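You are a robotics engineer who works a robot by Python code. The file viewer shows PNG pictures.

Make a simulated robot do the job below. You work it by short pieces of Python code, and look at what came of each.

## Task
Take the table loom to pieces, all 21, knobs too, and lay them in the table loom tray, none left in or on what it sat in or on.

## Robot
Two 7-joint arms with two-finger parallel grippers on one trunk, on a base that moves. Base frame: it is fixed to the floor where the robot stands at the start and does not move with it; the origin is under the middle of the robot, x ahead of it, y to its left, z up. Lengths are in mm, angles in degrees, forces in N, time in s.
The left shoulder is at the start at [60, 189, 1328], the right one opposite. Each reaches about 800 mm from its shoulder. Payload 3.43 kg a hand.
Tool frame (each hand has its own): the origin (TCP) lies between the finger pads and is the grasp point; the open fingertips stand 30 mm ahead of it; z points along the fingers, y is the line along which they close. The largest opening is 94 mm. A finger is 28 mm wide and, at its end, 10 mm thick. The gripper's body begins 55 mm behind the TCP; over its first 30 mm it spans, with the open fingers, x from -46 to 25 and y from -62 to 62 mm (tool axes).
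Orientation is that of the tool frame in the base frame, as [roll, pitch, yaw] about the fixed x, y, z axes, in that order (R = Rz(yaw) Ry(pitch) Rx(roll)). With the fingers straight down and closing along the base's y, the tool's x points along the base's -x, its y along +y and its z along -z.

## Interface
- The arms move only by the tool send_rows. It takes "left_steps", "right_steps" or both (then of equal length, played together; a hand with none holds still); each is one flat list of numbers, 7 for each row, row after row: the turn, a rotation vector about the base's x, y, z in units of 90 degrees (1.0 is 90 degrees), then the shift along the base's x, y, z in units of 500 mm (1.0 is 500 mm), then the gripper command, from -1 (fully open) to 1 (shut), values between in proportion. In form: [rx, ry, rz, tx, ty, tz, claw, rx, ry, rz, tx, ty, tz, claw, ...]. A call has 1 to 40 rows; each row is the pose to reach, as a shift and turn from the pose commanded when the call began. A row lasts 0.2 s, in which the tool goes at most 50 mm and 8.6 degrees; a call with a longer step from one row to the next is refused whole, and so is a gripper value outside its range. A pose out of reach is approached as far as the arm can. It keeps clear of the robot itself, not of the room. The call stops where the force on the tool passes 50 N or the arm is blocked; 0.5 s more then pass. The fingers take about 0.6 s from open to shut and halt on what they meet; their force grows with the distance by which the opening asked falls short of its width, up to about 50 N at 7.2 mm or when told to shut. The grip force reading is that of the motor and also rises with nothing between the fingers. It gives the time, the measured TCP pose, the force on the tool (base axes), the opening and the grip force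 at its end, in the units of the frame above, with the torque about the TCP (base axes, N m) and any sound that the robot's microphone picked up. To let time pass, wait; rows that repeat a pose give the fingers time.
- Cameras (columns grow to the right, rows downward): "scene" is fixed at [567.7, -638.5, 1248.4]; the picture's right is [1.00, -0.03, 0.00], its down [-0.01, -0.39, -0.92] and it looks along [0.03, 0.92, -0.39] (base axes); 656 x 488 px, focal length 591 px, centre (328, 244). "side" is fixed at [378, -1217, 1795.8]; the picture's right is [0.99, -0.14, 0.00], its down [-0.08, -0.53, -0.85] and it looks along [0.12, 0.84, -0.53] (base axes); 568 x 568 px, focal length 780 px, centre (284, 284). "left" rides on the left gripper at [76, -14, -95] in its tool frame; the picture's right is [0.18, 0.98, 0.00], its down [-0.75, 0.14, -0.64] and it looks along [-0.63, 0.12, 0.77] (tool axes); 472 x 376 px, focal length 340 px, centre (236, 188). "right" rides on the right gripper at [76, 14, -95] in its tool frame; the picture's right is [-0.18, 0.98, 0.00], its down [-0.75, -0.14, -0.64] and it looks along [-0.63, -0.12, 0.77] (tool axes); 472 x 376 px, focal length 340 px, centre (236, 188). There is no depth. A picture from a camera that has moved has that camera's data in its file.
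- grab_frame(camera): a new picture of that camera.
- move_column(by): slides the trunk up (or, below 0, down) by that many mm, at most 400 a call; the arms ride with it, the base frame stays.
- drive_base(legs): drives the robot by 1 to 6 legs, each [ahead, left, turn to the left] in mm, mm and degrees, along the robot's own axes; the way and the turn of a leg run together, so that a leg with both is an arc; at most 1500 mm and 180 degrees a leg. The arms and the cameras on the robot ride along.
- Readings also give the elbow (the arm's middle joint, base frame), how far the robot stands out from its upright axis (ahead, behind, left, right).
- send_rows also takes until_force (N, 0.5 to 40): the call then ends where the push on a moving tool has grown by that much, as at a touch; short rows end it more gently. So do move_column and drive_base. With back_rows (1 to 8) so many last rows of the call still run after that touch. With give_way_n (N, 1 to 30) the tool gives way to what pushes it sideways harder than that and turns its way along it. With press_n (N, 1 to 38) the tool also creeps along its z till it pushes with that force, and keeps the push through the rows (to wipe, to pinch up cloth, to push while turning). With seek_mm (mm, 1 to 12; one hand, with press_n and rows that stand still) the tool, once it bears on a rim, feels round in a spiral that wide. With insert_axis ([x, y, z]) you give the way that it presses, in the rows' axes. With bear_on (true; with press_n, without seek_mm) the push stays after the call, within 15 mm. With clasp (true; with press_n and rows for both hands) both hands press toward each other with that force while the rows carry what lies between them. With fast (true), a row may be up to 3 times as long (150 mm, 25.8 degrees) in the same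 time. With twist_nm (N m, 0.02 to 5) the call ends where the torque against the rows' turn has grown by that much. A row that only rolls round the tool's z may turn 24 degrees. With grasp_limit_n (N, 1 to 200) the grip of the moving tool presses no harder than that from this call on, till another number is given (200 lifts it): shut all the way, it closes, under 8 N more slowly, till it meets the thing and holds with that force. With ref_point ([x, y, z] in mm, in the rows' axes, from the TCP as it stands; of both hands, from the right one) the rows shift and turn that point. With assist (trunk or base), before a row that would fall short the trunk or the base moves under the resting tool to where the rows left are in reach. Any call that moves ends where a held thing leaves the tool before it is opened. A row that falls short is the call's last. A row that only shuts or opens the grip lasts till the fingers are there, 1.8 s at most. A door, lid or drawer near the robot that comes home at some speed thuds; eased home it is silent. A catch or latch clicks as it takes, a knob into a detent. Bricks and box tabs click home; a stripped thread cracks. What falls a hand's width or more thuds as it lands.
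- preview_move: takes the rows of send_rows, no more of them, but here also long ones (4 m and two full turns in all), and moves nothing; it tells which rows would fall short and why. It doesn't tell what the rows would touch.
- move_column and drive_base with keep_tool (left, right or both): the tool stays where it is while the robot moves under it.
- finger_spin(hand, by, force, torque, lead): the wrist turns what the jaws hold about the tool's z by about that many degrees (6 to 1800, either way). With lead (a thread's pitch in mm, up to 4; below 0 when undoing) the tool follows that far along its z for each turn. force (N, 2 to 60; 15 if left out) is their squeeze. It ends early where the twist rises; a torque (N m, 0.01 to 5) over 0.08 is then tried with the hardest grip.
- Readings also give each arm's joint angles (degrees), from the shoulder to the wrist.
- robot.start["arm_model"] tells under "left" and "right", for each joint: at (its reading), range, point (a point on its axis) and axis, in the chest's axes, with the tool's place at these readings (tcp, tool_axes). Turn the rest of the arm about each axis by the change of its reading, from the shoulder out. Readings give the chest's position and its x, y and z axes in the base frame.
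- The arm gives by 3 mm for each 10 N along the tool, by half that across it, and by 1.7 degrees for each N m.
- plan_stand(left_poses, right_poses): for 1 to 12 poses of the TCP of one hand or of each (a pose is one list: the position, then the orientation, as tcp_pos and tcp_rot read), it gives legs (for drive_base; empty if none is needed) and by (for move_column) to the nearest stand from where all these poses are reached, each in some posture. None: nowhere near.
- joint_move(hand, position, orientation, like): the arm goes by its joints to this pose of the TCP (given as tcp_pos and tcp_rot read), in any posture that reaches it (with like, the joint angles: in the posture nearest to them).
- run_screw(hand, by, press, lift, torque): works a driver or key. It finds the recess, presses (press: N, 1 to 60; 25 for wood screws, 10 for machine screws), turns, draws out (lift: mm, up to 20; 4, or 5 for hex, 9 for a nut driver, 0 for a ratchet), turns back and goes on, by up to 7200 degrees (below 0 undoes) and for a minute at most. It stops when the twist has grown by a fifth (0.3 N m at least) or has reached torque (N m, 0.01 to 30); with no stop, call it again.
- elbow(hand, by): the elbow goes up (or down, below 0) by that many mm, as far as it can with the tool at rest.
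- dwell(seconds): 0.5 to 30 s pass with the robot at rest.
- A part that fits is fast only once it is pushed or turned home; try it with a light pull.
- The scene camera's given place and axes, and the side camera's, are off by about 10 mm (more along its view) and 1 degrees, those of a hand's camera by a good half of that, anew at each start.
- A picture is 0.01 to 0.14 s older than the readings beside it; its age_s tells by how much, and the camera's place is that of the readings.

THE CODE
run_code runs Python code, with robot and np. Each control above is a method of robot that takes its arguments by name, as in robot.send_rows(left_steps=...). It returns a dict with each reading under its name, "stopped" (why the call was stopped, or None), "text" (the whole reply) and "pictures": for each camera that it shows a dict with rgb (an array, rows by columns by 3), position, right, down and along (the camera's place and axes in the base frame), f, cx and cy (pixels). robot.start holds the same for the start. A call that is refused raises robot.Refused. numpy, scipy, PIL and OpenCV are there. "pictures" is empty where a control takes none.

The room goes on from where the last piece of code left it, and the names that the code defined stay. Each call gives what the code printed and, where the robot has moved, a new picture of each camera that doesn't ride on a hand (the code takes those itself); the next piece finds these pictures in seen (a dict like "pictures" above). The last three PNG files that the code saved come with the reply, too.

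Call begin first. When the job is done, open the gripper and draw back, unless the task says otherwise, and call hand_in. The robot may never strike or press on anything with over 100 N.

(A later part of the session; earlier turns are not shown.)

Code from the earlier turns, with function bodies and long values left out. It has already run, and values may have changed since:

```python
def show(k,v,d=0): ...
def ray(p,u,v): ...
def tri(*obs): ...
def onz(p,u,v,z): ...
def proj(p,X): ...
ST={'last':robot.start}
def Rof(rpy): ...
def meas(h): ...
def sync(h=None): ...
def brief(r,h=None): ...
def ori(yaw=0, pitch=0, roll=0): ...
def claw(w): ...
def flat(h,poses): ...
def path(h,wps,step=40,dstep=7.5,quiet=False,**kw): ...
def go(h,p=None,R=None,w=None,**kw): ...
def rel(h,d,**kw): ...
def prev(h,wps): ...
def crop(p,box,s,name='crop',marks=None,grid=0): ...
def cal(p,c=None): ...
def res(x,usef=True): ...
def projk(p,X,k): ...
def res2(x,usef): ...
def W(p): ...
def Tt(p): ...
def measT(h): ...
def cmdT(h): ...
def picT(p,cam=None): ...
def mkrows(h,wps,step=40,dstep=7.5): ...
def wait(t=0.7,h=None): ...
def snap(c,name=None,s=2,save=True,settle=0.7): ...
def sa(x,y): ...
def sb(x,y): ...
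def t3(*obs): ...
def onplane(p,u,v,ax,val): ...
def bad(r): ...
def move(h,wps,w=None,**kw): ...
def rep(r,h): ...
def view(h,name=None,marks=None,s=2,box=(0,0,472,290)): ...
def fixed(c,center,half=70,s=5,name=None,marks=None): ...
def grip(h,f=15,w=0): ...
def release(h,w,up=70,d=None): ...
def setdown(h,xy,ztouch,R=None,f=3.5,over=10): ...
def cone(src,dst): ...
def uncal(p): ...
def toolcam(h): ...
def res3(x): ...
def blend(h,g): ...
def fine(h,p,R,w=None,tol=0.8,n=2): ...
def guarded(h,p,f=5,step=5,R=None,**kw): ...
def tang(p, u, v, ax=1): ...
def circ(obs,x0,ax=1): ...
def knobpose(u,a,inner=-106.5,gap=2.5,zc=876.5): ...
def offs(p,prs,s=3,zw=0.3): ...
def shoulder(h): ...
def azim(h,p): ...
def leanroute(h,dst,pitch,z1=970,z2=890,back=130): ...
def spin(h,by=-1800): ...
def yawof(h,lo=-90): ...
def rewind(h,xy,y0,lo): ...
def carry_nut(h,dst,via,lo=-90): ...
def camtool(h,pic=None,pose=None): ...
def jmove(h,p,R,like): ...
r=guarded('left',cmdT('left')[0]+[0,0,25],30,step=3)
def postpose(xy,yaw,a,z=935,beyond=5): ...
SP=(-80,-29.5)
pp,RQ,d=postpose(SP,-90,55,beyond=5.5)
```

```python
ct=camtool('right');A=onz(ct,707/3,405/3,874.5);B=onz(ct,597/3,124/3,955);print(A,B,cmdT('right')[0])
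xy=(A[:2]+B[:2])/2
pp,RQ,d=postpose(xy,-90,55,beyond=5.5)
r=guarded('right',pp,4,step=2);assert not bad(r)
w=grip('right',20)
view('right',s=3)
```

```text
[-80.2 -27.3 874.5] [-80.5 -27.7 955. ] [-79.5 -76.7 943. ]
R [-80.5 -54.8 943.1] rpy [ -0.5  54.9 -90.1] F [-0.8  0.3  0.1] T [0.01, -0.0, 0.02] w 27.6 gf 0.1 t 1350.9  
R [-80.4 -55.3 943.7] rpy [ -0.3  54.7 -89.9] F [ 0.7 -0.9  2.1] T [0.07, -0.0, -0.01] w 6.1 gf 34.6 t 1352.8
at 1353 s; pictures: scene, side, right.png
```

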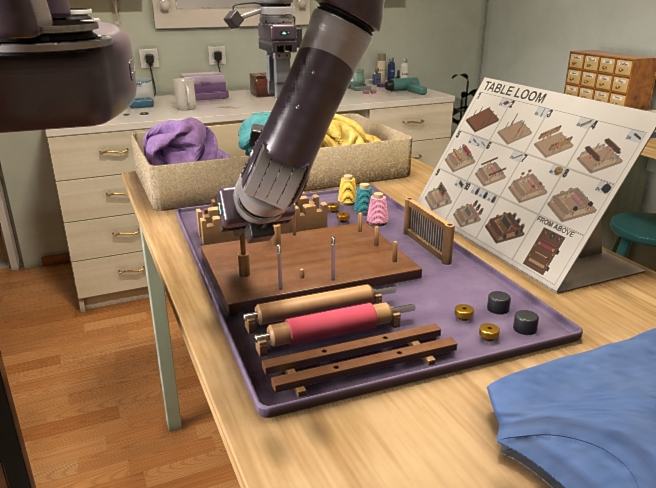

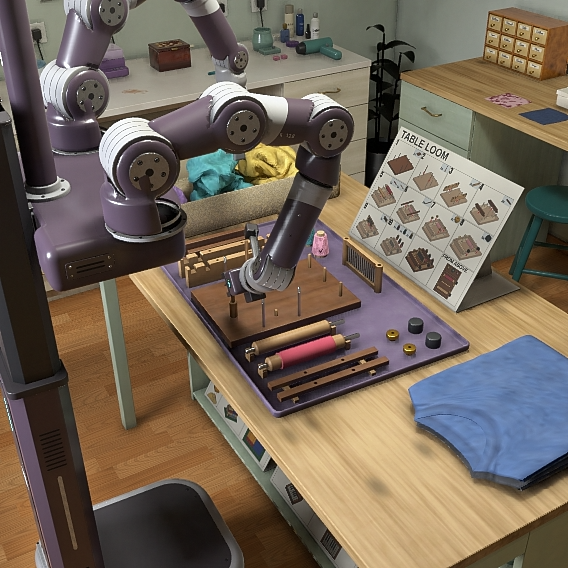

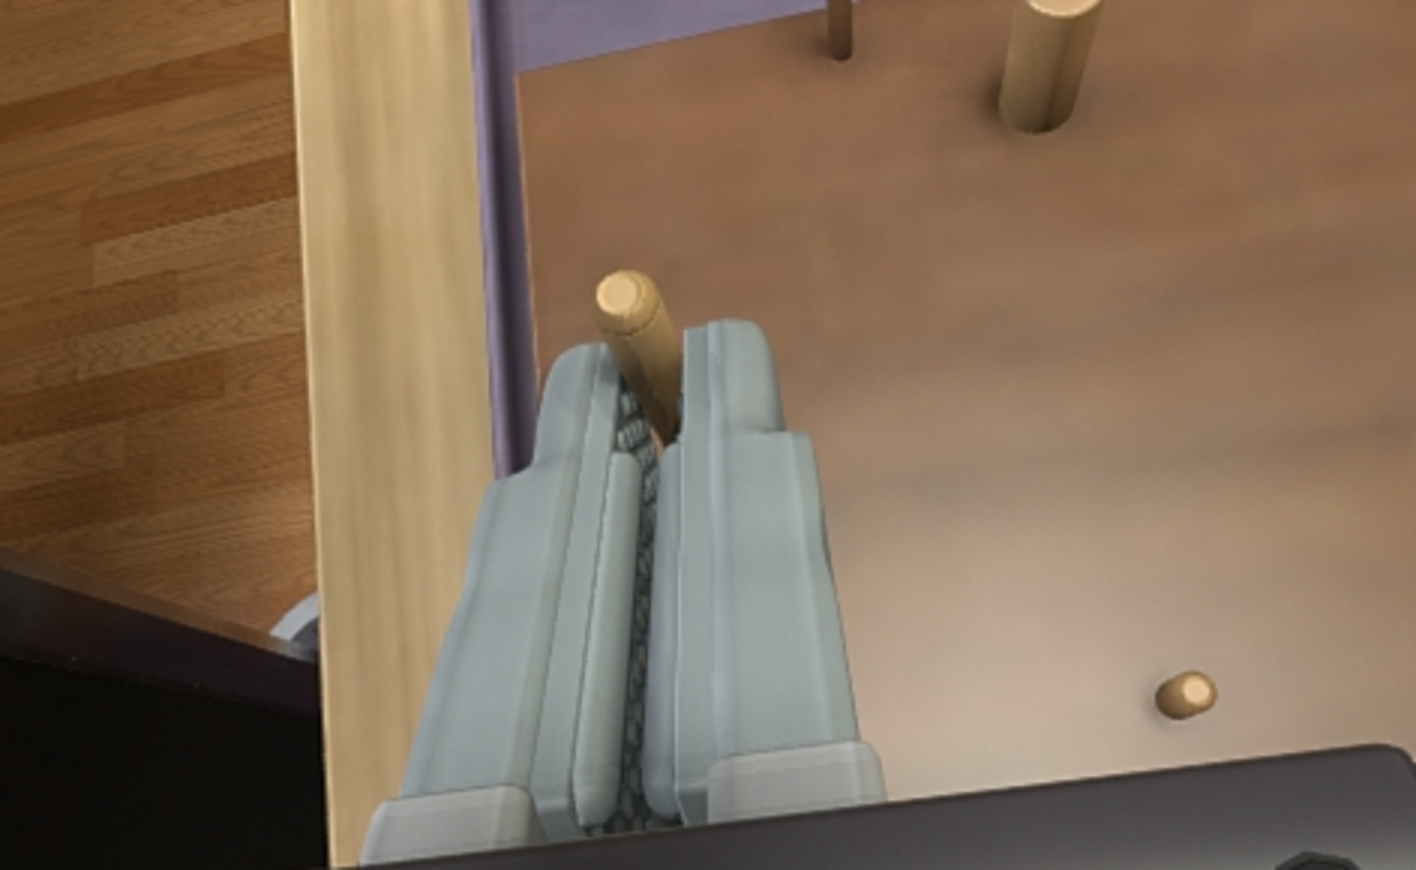

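```python
r=guarded('right',cmdT('right')[0]+[0,0,20],6,step=3);assert not bad(r) and r['right_gripper_width']>4
lr=leanroute('right',(172,-190),35,z1=1080,z2=900,back=100);RP=lr[-1][1]
wps=[(cmdT('right')[0]+[0,0,85],RQ),((40,-190,1080),ori(-90))]+lr
prev('right',wps+[((172,-190,858),RP)])
move('right',wps,step=25)
fine('right',(172,-190,882),RP,n=1);print(ST['last']['right_joint angles'])
fixed('scene',(170,-190,860),half=100,s=5);fixed('side',(170,-190,860),half=75,s=6)
```

```text
R [-80.1 -54.5 964.3] rpy [ -0.3  54.6 -89.9] F [-0.4 -0.1 -0.8] T [0.01, 0.01, 0.0] w 6.1 gf 35.4 t 1355.1  
right hand would fall short: row 3, 4, 5, 6, 7, 8, 9, 10 (row 3: joint 4, 7 at its end (1 is at the shoulder); short by 43.0 mm and 12.0 degrees; another posture of the arm reaches the last pose; with assist the robot looks for a place from which the rows are in reach)
far from aim 264.4050689946766
R [ -25.7 -115.6 1059.1] rpy [ -0.2  30.6 -90.3] F [-0.2 -0.   0.3] T [0.01, 0.02, 0.02] w 6.1 gf 34.5 t 1357.2  right hand out of reach, approached as far as the arm can: row 8 (row 8: joint 7 at its end (1 is at the shoulder); short by 9.0 mm and 3.0 degrees)
Traceback (most recent call last):
  File "code100", line 6, in <module>
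    move('right',wps,step=25)
    ~~~~^^^^^^^^^^^^^^^^^^^^^
  File "code19", line 18, in move
    if bad(r): rep(r,h);raise RuntimeError('move failed')
                        ^^^^^^^^^^^^^^^^^^^^^^^^^^^^^^^^^
RuntimeError: move failed
at 1357 s; pictures: scene, side
```

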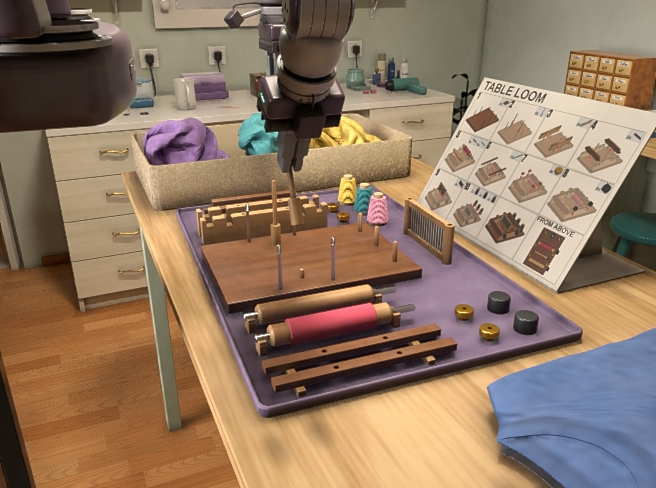

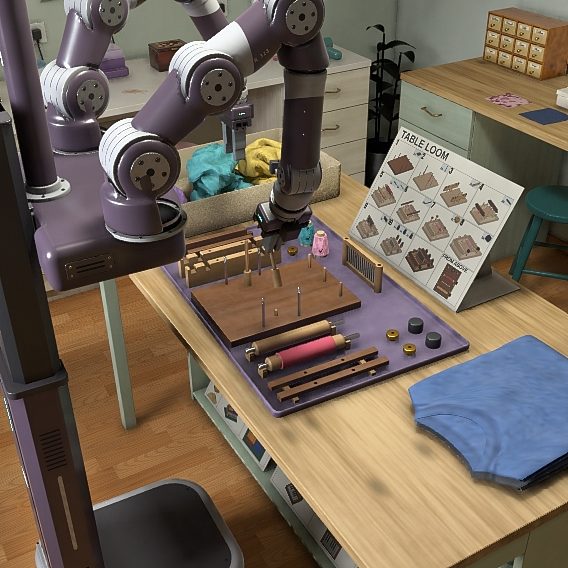

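```python
print(ST['last']['right_joint angles'])
def okprev(h,wps):
    sync(h);t=robot.preview_move(**{h+'_steps':flat(h,mkrows(h,wps,60,14))})['text'];print(t[:200]);return 'every row is in reach' in t
wps=[((-55,-130,1050),ori(-88,-25)),((-65,-160,1045),ori(-80)),((-60,-170,1050),ori(0))]
if okprev('right',wps):
    move('right',wps,step=25);print(ST['last']['right_joint angles'])
    print(okprev('right',lr+[((172,-190,858),RP)]))
```

```text
[2.0, 46.7, -0.1, 136.8, -86.1, -30.7, 173.4]
every row is in reach
[-9.1, 19.8, 35.7, 124.1, -72.0, -0.2, 80.9]
every row is in reach
True
at 1361 s; pictures: scene, side
```

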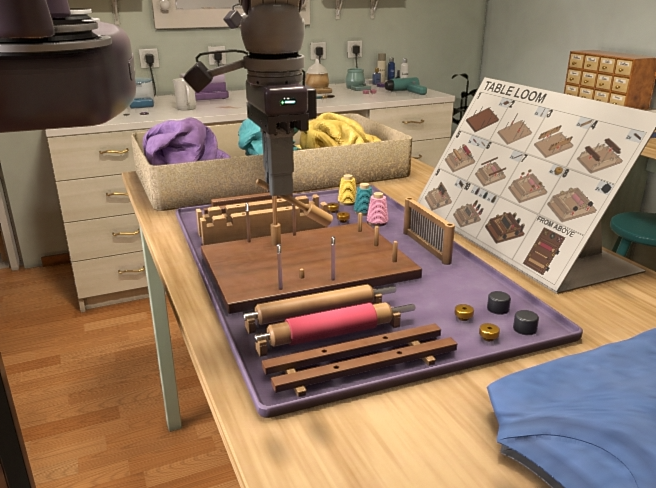

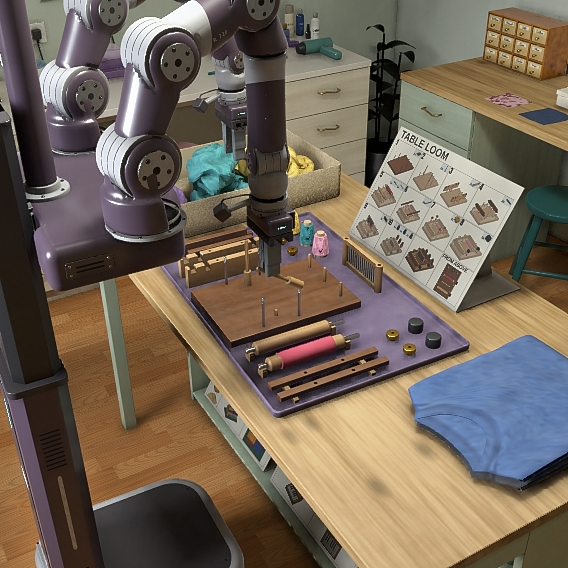

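```python
move('right',lr[:1],step=25);print(ST['last']['right_joint angles'])
assert okprev('right',lr[1:]+[((172,-190,858),RP)])
move('right',lr[1:],step=25)
fine('right',(172,-190,882),RP,n=1);print(ST['last']['right_joint angles'])
fixed('scene',(170,-190,860),half=100,s=5);fixed('side',(170,-190,860),half=75,s=6)
```

```text
[-2.5, 41.1, 5.4, 112.8, -0.4, 20.9, 0.4]
every row is in reach
R [ 172.8 -191.1  881.8] rpy [ -0.1 -34.8   2.8] F [-0.2  0.6 -1. ] T [0.02, -0.01, -0.03] w 6.1 gf 35.6 t 1369.0  
[-2.3, 75.7, 16.7, 85.7, -0.2, -32.9, -0.1]
at 1369 s; pictures: scene, side, scene.png, side.png
```

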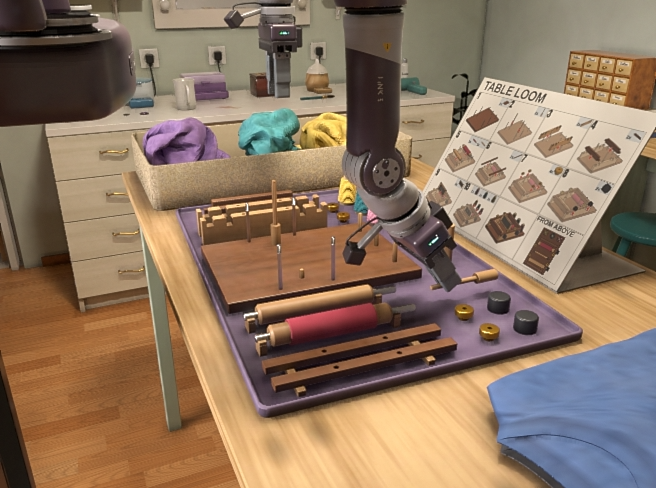

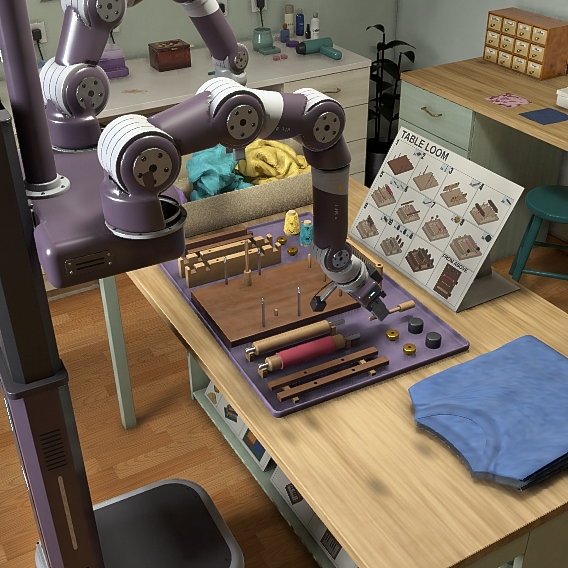

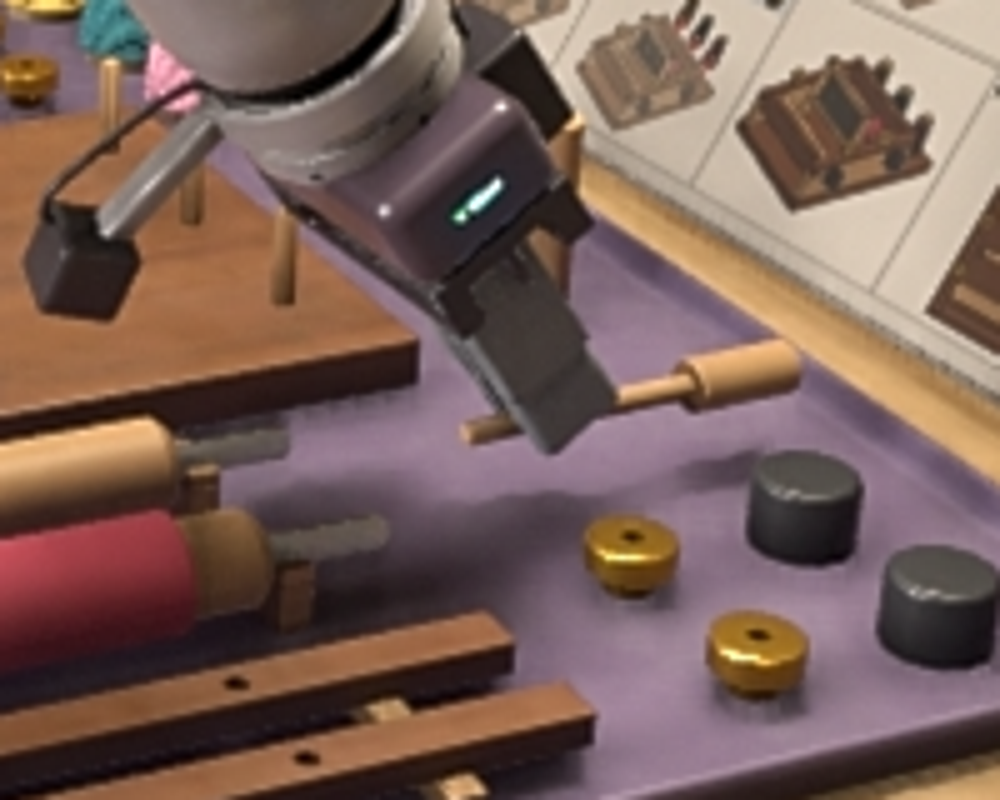

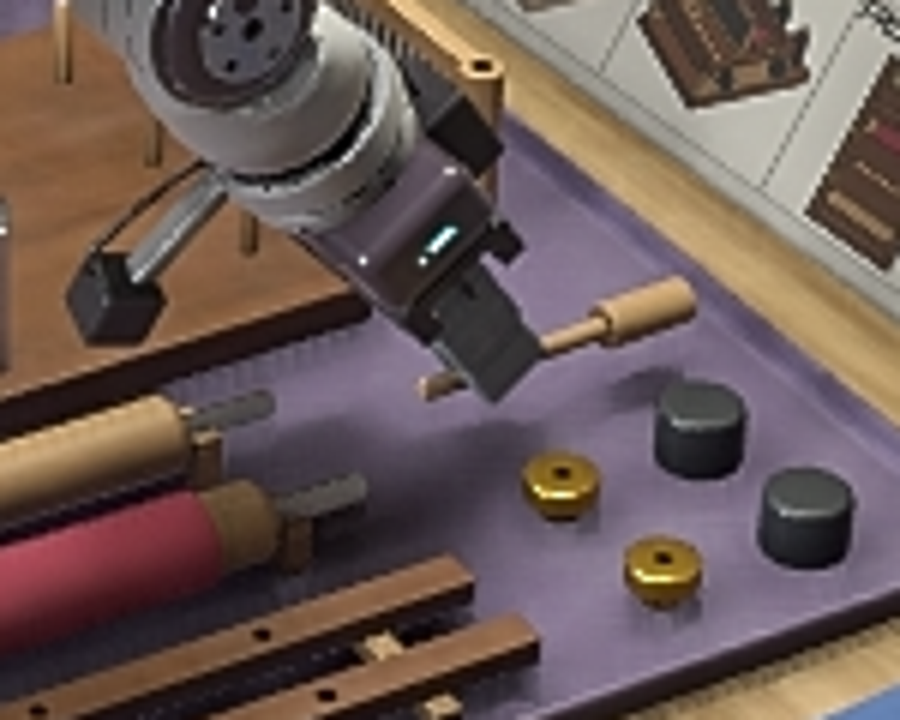

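```python
r=guarded('right',(172,-190,853),3,step=1.5)
wait(0.5,'right')
fixed('scene',(170,-190,850),half=100,s=6)
```

```text
R [ 171.6 -189.3  857.7] rpy [ -0.  -35.1   2.7] F [-0.6  0.4  0.1] T [-0.01, -0.02, -0.03] w 6.1 gf 34.5 t 1373.6 STOP:stopped in row 20 (right hand): the force on the tool changed by as much as was asked 
R [ 171.5 -189.3  857.8] rpy [ -0.1 -35.    2.7] F [-0.2 -0.2  0.4] T [-0.0, -0.01, 0.01] w 6.1 gf 34.6 t 1374.1
at 1374 s; pictures: scene, side, scene.png
```

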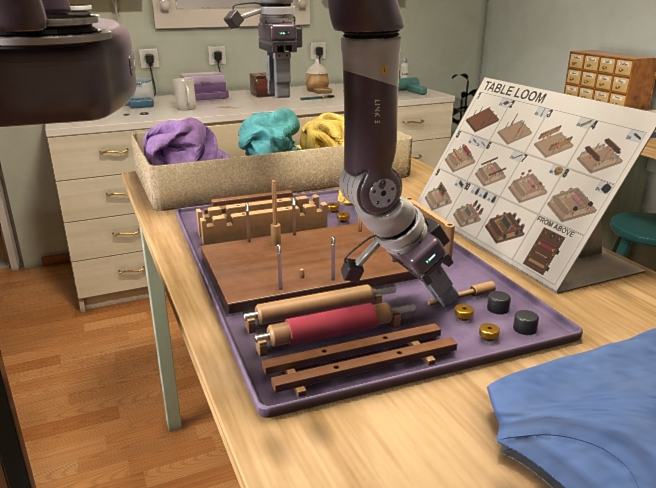

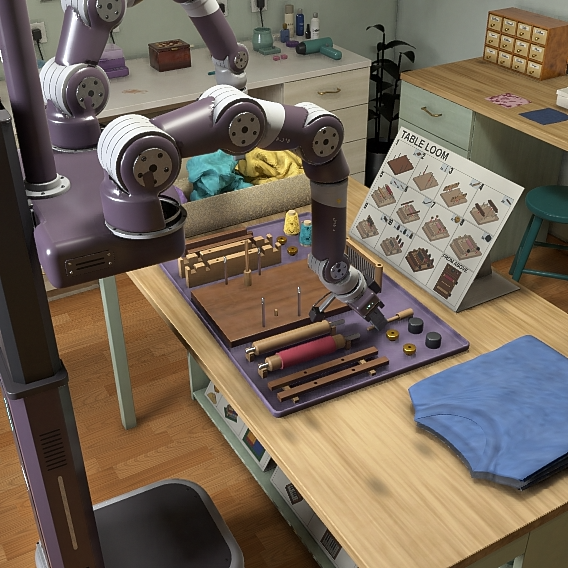

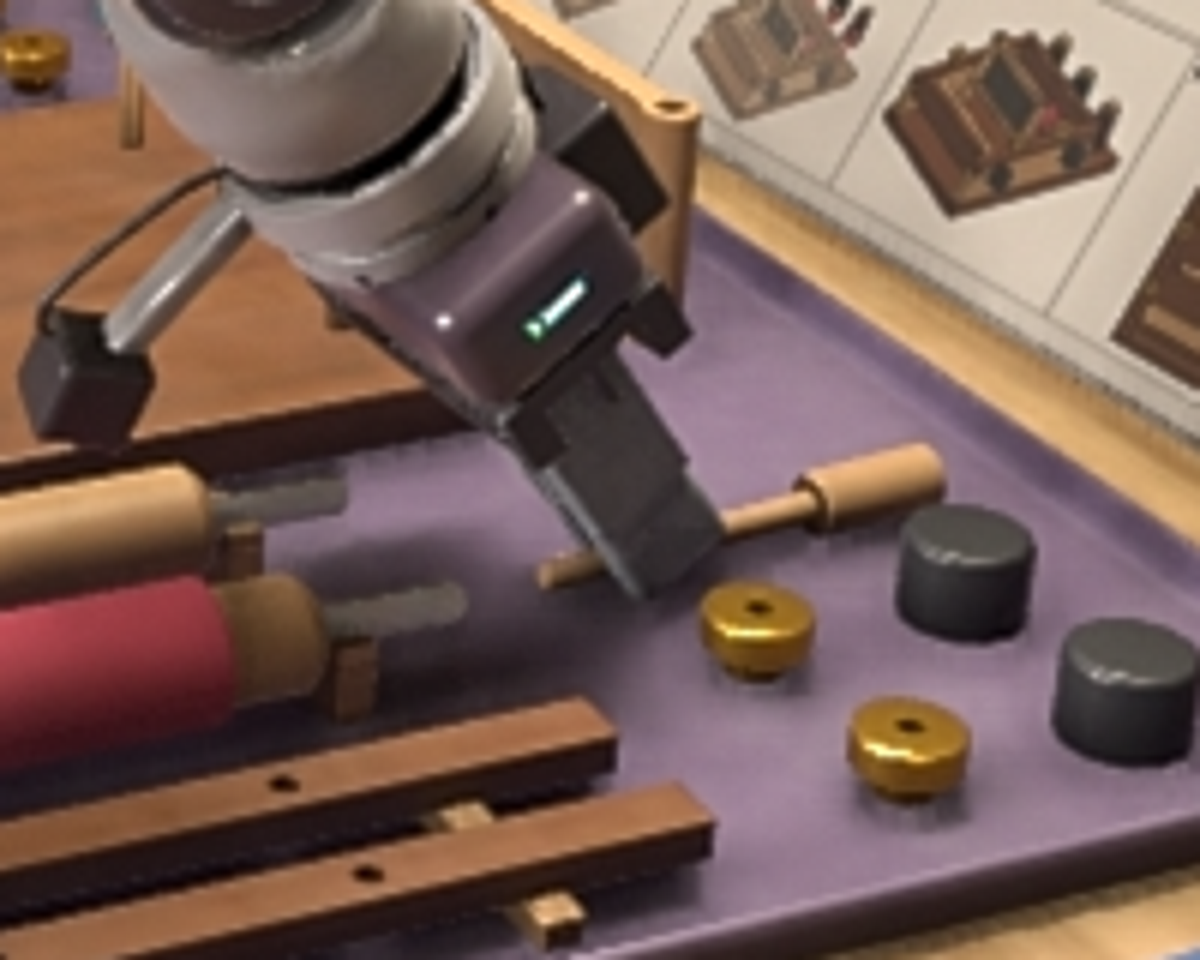

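```python
release('right',18,up=60)
view('right','a')
wps=[(lr[1][0],RP),lr[0],((108,-170,1050),ori(90),0)]
assert okprev('right',wps);move('right',wps,step=30);print(ST['last']['right_joint angles'])
move('left',[((40,180,1060),ori(0),30),((0.5,70,1030),ori(0),30)],step=30)
fine('left',(0.5,70,1005),ori(0),n=2);print(ST['last']['left_joint angles'])
view('left',marks=[(0.5,70,954),(0.5,70,840)],s=2)
fixed('scene',(200,-190,840),half=80,s=5)
```

```text
R [ 171.1 -189.9  857.7] rpy [ -0.2 -35.    2.7] F [-0.1 -0.7 -0.1] T [-0.01, 0.03, -0.01] w 17.9 gf 0.0 t 1375.0  
R [ 171.  -189.   917.4] rpy [ -0.2 -35.    2.7] F [-0.1  0.7 -0.7] T [-0.04, -0.04, -0.01] w 17.9 gf 0.0 t 1377.7  
every row is in reach
[-5.6, 47.9, 9.8, 98.5, -0.6, 24.1, -84.1]
L [   0.5   69.  1004.9] rpy [ 0.1 -0.1 -0. ] F [-0.1  1.   0.6] T [0.0, 0.0, -0.01] w 29.8 gf 0.1 t 1388.0  
[-18.2, 26.8, 50.8, 92.6, -0.9, 9.7, 19.0]
at 1389 s; pictures: scene, side, a.png, left.png, scene.png
```

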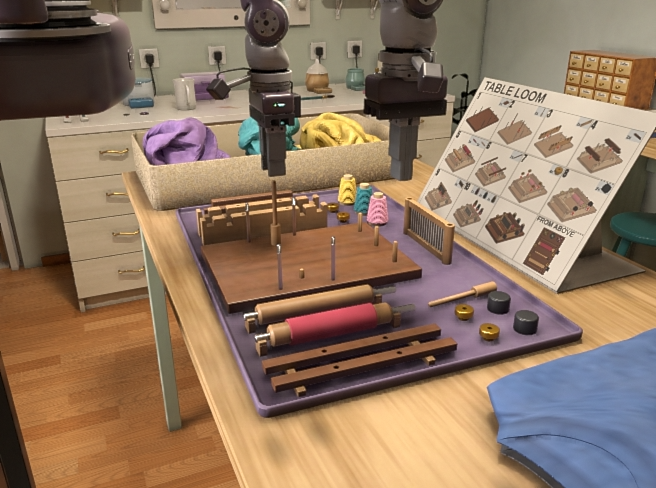

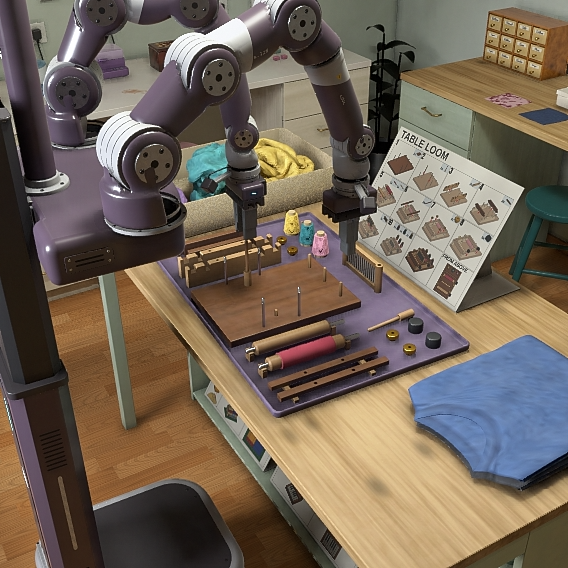

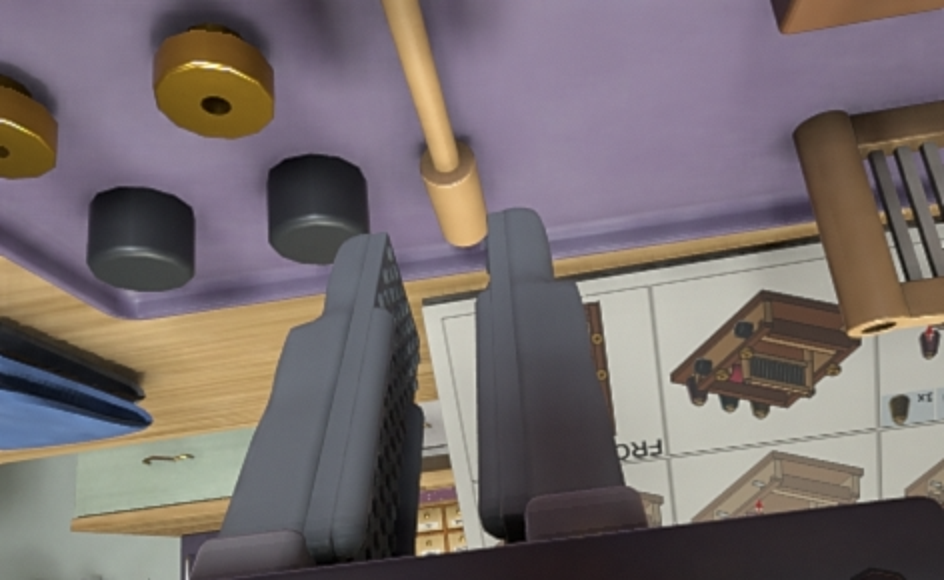

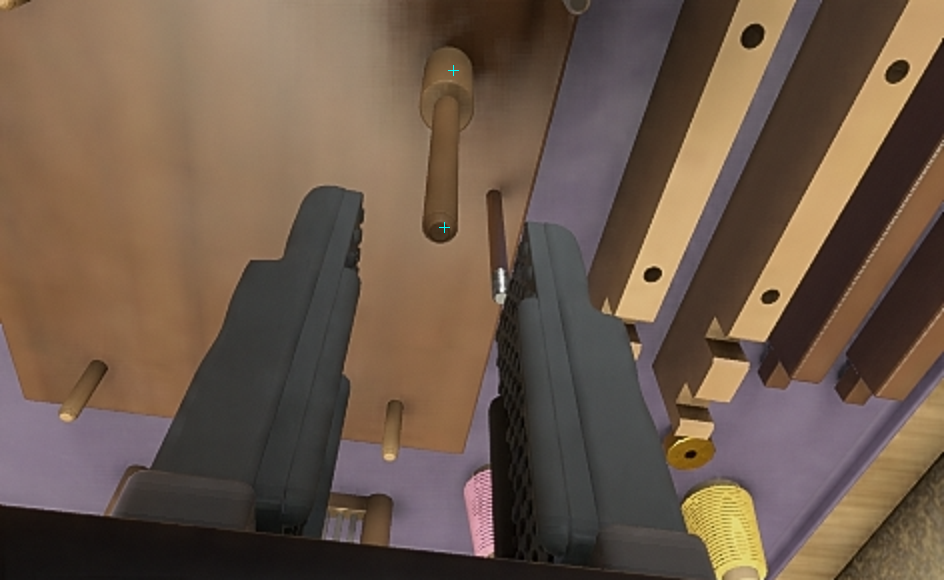

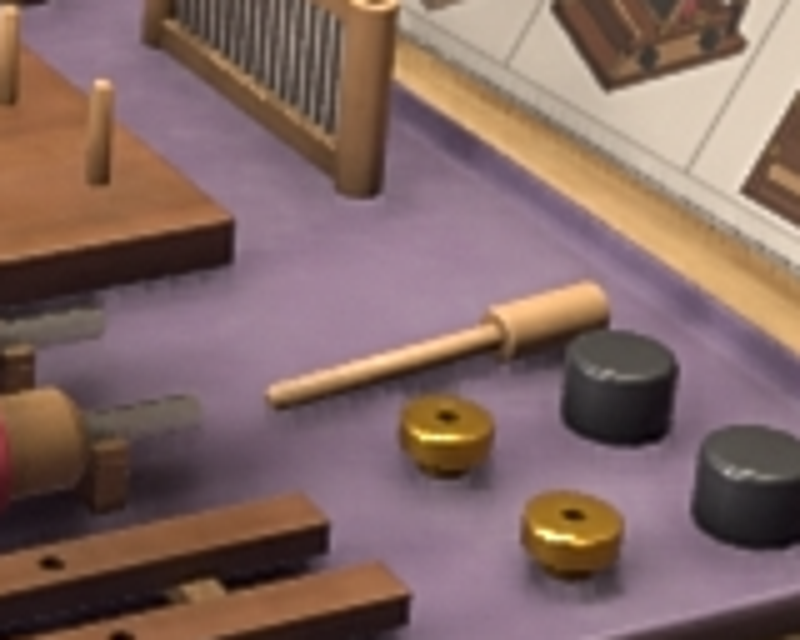

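```python
r=guarded('left',(0.5,69.6,961),4,step=3);assert not bad(r)
w=grip('left',30);assert 5<w<10
wps=[((108,-30,1010),ori(90),0),((108,-30,900),ori(90),0)]
assert okprev('right',wps);move('right',wps,step=25)
fine('right',(108,-30,885),ori(90),n=1)
r=guarded('right',(108,-30,868),3,step=1.5);assert r['stopped']
r=path('right',[(None,None,None)]*8,press_n=24,bear_on=True)
rep(r,'left')
r=guarded('left',cmdT('left')[0]+[0,0,9],14,step=1,grasp_limit_n=40)
wait(0.5,'left')
fixed('side',(0,70,890),half=50,s=7)
```

```text
L [  0.1  67.7 960.1] rpy [ 0.1 -0.1 -0. ] F [ 0.6  0.9 -0.2] T [0.02, 0.02, -0.01] w 29.8 gf 0.0 t 1391.9  
L [ -1.3  69.4 961.3] rpy [0.2 0.2 0.1] F [0.8 2.  2.9] T [0.04, -0.04, -0.05] w 6.9 gf 40.0 t 1393.6  
every row is in reach
R [107.7 -32.4 884.4] rpy [ 0.4 -0.1 90.1] F [ 0.4 -0.  -0.1] T [-0.02, -0.02, 0.01] w 0.0 gf 18.4 t 1397.9  
R [107.3 -29.8 876.1] rpy [ 0.4 -0.1 90.1] F [1.1 0.9 0. ] T [0.0, 0.01, 0.03] w 0.0 gf 18.1 t 1400.2 STOP:stopped in row 9 (right hand): the force on the tool changed by as much as was asked 
R [107.2 -29.8 876. ] rpy [ 0.4  0.  90.1] F [-3.4 -5.  24.3] T [-0.07, 0.08, 0.01] w 0.0 gf 18.5 t 1402.0  
L [ -1.2  70.  959.8] rpy [ 0.2 -0.2  0.2] F [ 2.9  1.9 -0.2] T [0.06, -0.13, 0.03] w 6.9 gf 39.9 t 1402.0  
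L [  0.   69.5 969.1] rpy [0.2 0.1 0.1] F [ 0.6 -0.8  0.3] T [0.03, 0.02, -0.02] w 6.9 gf 39.6 t 1404.9  heard: pop
L [  0.   69.5 969.1] rpy [0.1 0.1 0.1] F [-0.4 -0.1 -0.6] T [0.02, 0.03, 0.0] w 6.9 gf 39.9 t 1405.4
at 1405 s; pictures: scene, side, side.png
```

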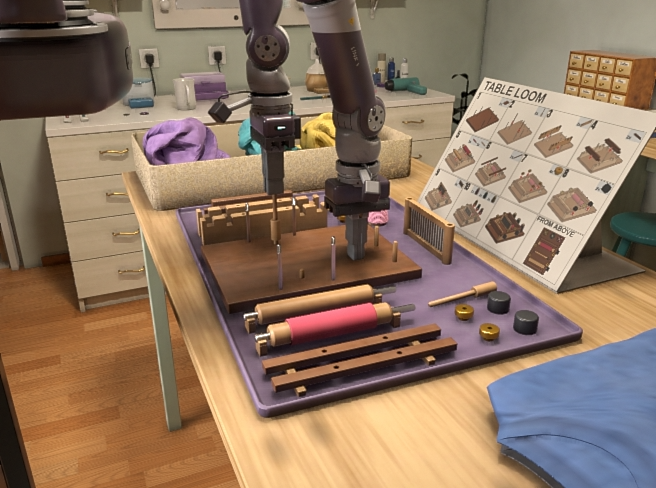

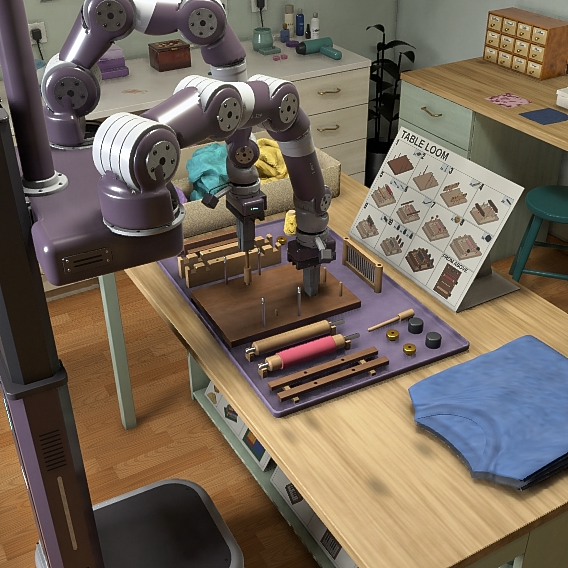

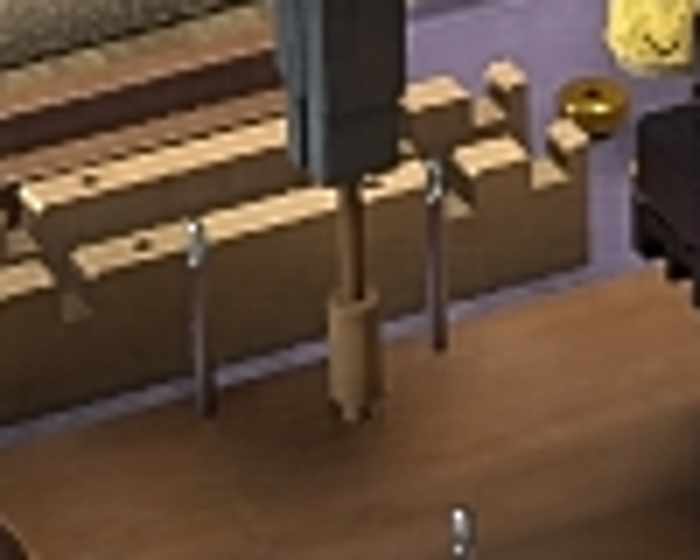

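```python
r=guarded('left',cmdT('left')[0]+[0,0,25],6,step=2);assert not bad(r)
sync('right');r=guarded('right',cmdT('right')[0]+[0,0,25],30,step=3)
wait(0.5)
wps=[((108,-30,1010),ori(90)),((100,-200,1050),ori(90)),((70,-280,1060),ori(0),28)]
assert okprev('right',wps);move('right',wps,step=30)
SP=(-80,-29)
wps=[((-20,30,1000),ori(0)),((SP[0],SP[1],990),ori(0))]
assert okprev('left',wps);move('left',wps,step=20)
setdown('left',SP,961,ori(0),f=3)
print(ST['last']['left_joint angles'])
release('left',30,up=70)
view('left',marks=[(SP[0],SP[1],954),(SP[0],SP[1],840)])
wps=[((-20,120,1060),ori(0)),((80,290,1090),ori(0),60)]
assert okprev('left',wps);move('left',wps,step=30)
```

```text
L [  0.1  69.4 993.7] rpy [0.1 0.1 0.1] F [ 0.2 -0.2  0.2] T [0.0, 0.03, 0.02] w 6.9 gf 39.9 t 1408.3  
R [108.4 -31.8 891.2] rpy [ 0.4 -0.1 90.1] F [0.4 0.7 0.1] T [0.01, -0.0, -0.02] w 0.0 gf 18.1 t 1410.5  
every row is in reach
every row is in reach
L [-79.2 -29.3 970. ] rpy [-0.  0. -0.] F [-0.7  0.  -0.5] T [0.0, -0.02, 0.01] w 6.9 gf 39.5 t 1421.6  
L [-79.9 -29.8 961. ] rpy [-0.  0. -0.] F [0.5 0.5 0. ] T [0.02, -0.02, 0.02] w 6.9 gf 40.2 t 1423.4 STOP:stopped in row 7 (left hand): the force on the tool changed by as much as was asked 
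[-41.7, 33.2, 54.1, 90.1, -0.9, 2.6, 42.7]
L [-80.4 -29.6 961.4] rpy [0.1 0.1 0.1] F [0.1 0.6 1.1] T [0.01, 0.01, 0.05] w 29.5 gf 0.1 t 1424.5  
L [ -79.7  -29.8 1030.1] rpy [0.  0.  0.1] F [-0.3 -0.1  0.1] T [-0.06, -0.01, 0.01] w 29.5 gf 0.0 t 1427.1  
every row is in reach
at 1431 s; pictures: scene, side, left.png
```

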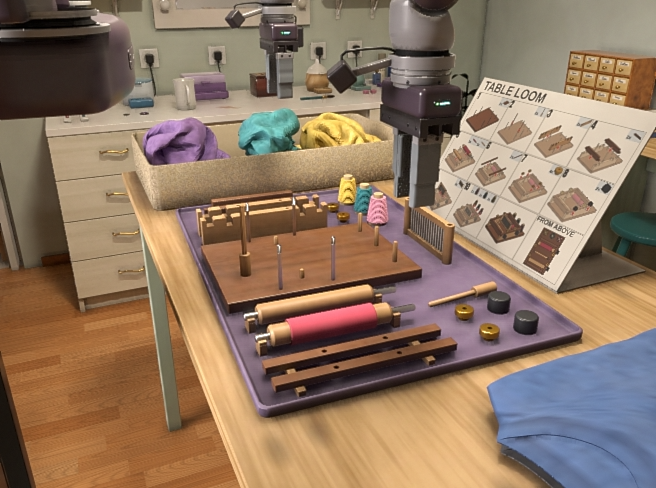

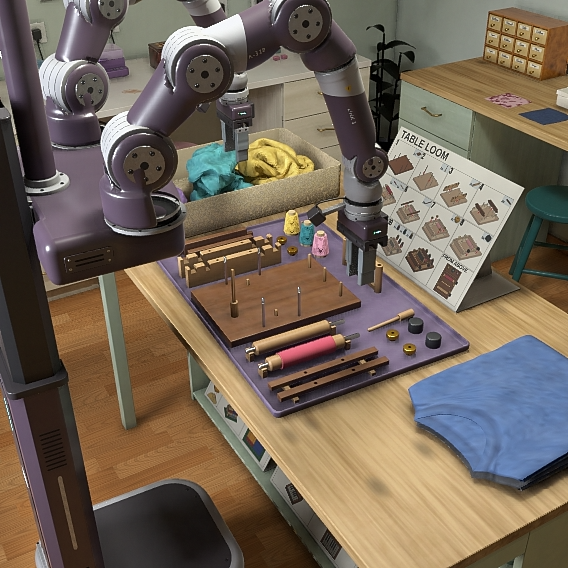

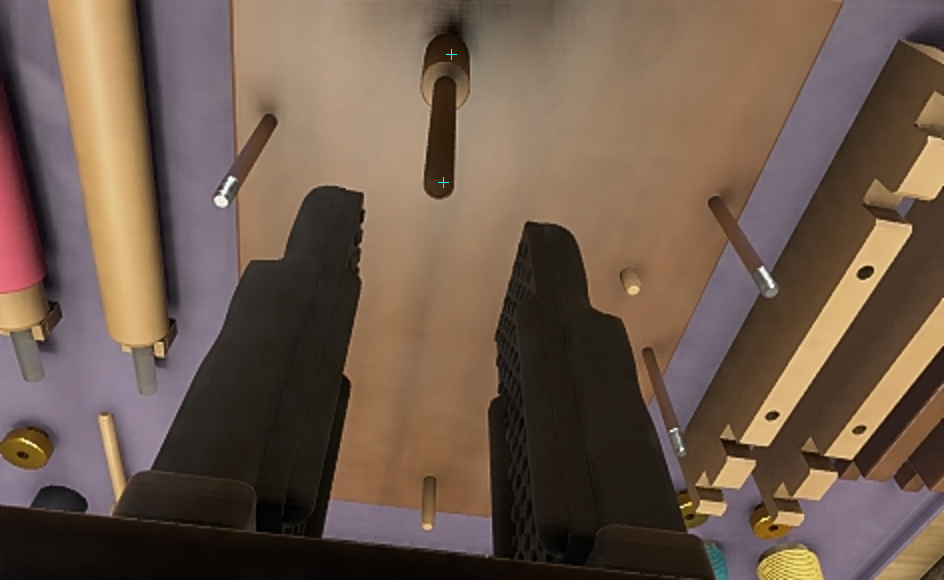

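```python
import inspect
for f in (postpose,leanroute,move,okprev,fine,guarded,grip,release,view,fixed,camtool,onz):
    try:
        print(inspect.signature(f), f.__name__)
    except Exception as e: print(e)
SP=(-80,-29.5); pp,RQ,d=postpose(SP,-90,55,beyond=5.5)
print(pp,d)
wps=[((-60,-150,1040),ori(0),28),((-60,-150,1030),ori(-90),28),(pp-d*50+[0,0,40],RQ),(pp-d*22+[0,0,3],RQ)]
print(okprev('right',wps))
print(measT('right'))
fixed('scene',(0,0,860),half=260,s=2)
```

```text
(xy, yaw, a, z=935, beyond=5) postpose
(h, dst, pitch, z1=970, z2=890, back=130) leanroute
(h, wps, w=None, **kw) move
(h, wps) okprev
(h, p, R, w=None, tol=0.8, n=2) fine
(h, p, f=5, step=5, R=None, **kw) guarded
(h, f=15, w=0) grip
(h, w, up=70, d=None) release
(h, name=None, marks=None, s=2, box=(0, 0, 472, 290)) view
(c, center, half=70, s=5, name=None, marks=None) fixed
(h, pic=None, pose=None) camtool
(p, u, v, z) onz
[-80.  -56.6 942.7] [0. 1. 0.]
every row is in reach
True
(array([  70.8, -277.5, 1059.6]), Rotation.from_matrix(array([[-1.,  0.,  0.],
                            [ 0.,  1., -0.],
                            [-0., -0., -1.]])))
at 1431 s; pictures: scene, side, scene.png
```

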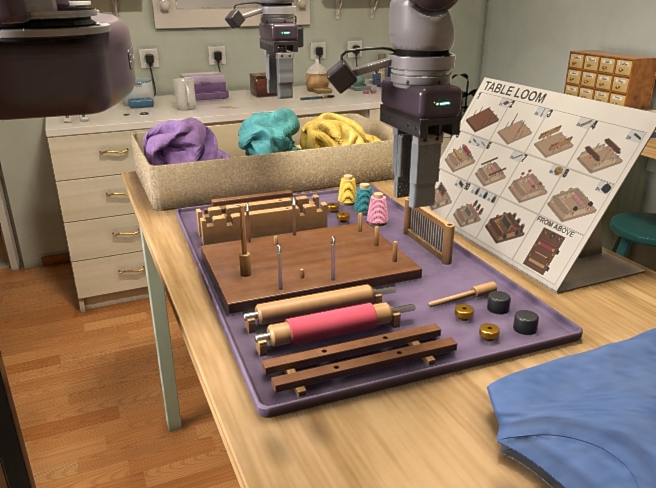

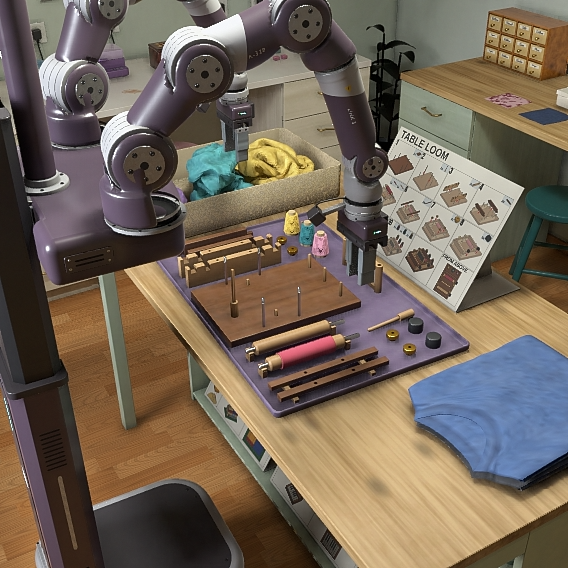

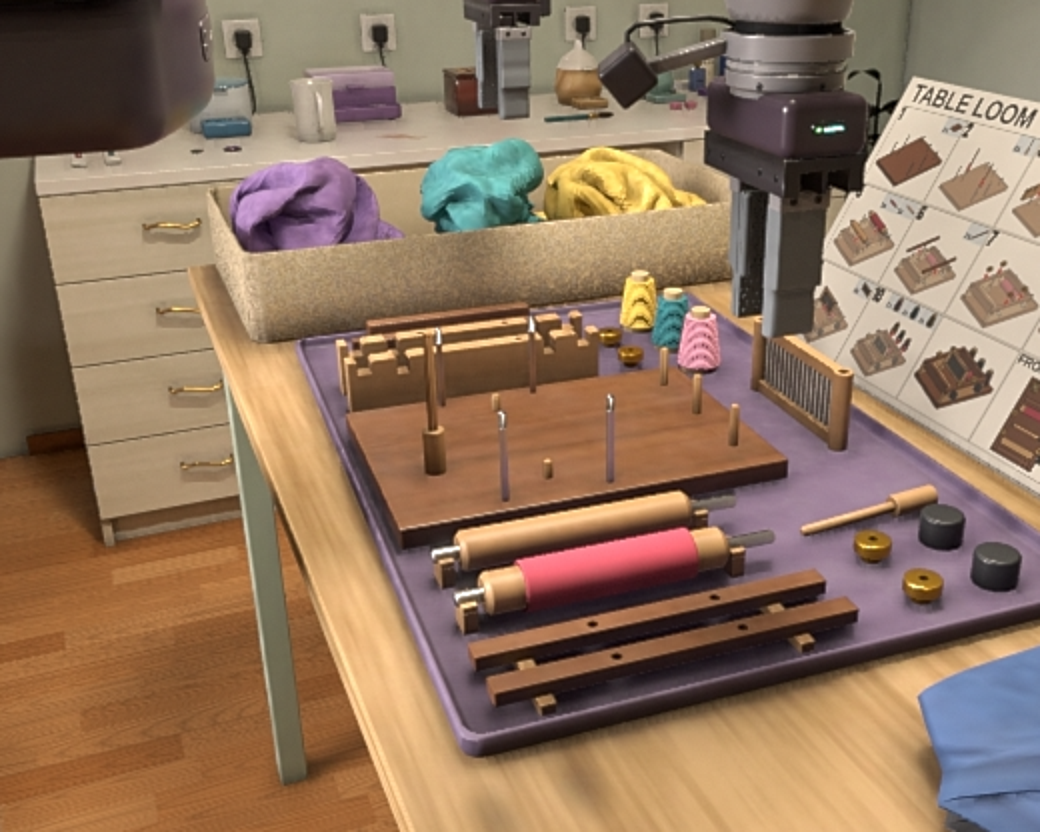

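```python
move('right',wps,step=25)
fine('right',pp-d*20,RQ)
view('right',s=3,marks=[(SP[0],SP[1],955),(SP[0],SP[1],874.5),(SP[0],SP[1],840)])
fixed('scene',(-80,-30,900),half=90,s=4)
```

```text
R [-80.4 -77.1 943.1] rpy [ -0.   55.3 -90.2] F [ 0.  -0.2  0.5] T [0.01, 0.02, -0.02] w 28.0 gf 0.0 t 1440.7
at 1441 s; pictures: scene, side, right.png, scene.png
```

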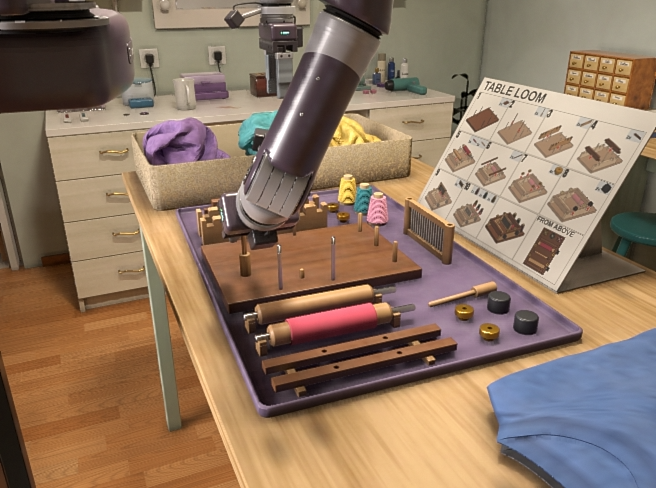

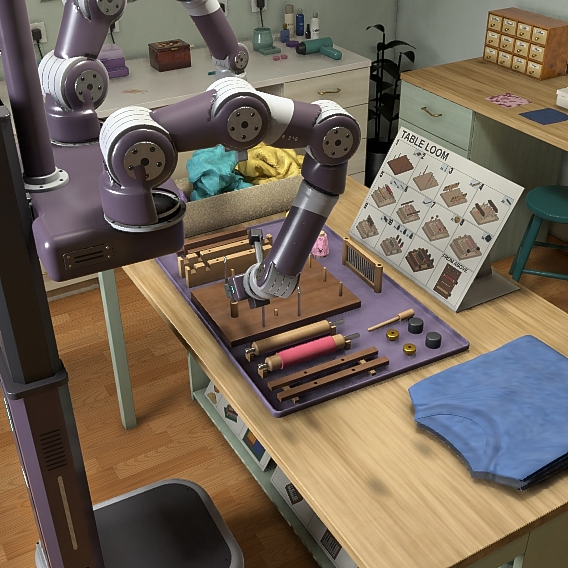

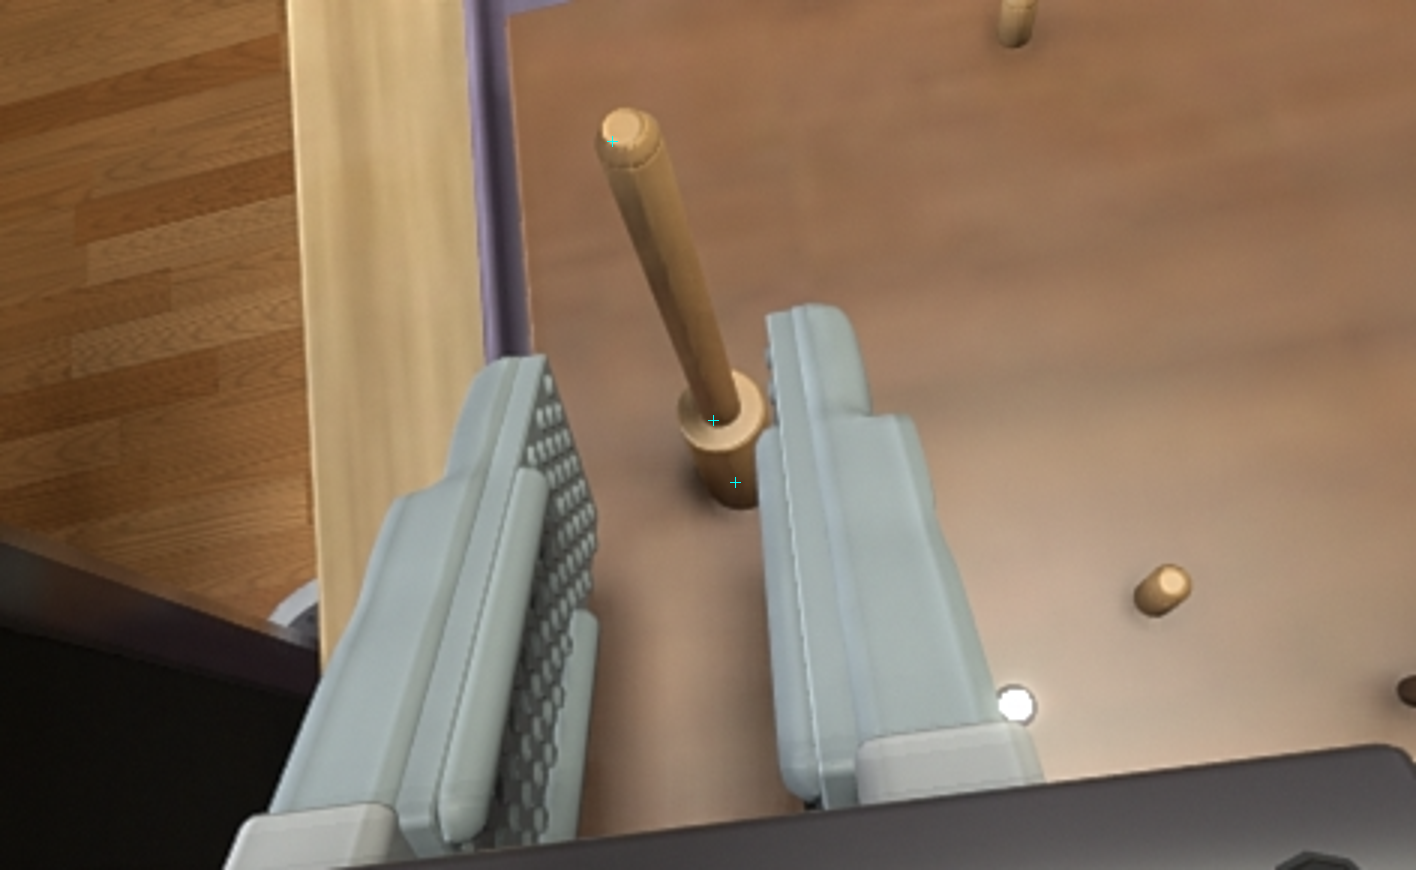

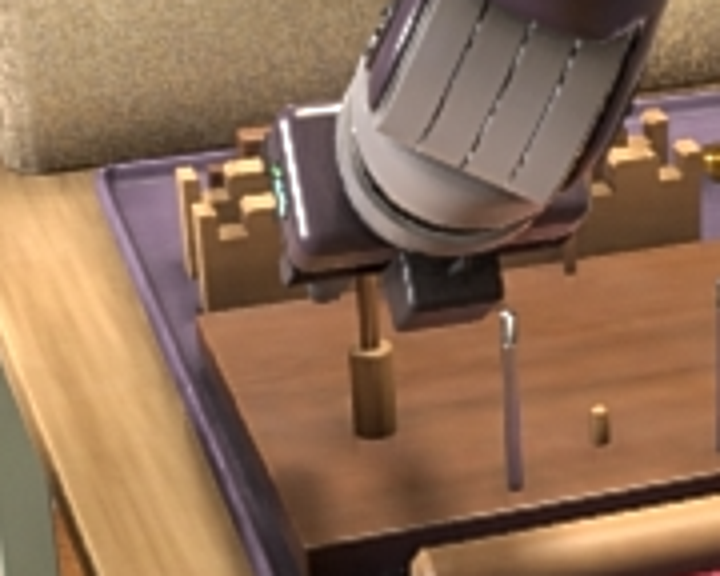

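```python
cam=camtool('right')
a=onz(cam,723/3,410/3,874.5); b=onz(cam,623/3,127/3,955)
print(a,b)
xy=(np.array(a[:2])+np.array(b[:2]))/2
print(xy)
assert np.linalg.norm(xy-np.array(SP))<4
pp,RQ,d=postpose(xy,-90,55,beyond=5.5)
r=guarded('right',pp,4,step=2)
view('right',s=3)
```

```text
[-77.7 -28.7 874.5] [-78.1 -28.9 955. ]
[-77.9 -28.8]
R [-80.  -54.2 944.4] rpy [ -0.   55.3 -90.2] F [ 0.3 -0.2 -0.3] T [0.03, -0.0, 0.01] w 28.0 gf 0.2 t 1443.8
at 1444 s; pictures: scene, side, right.png
```

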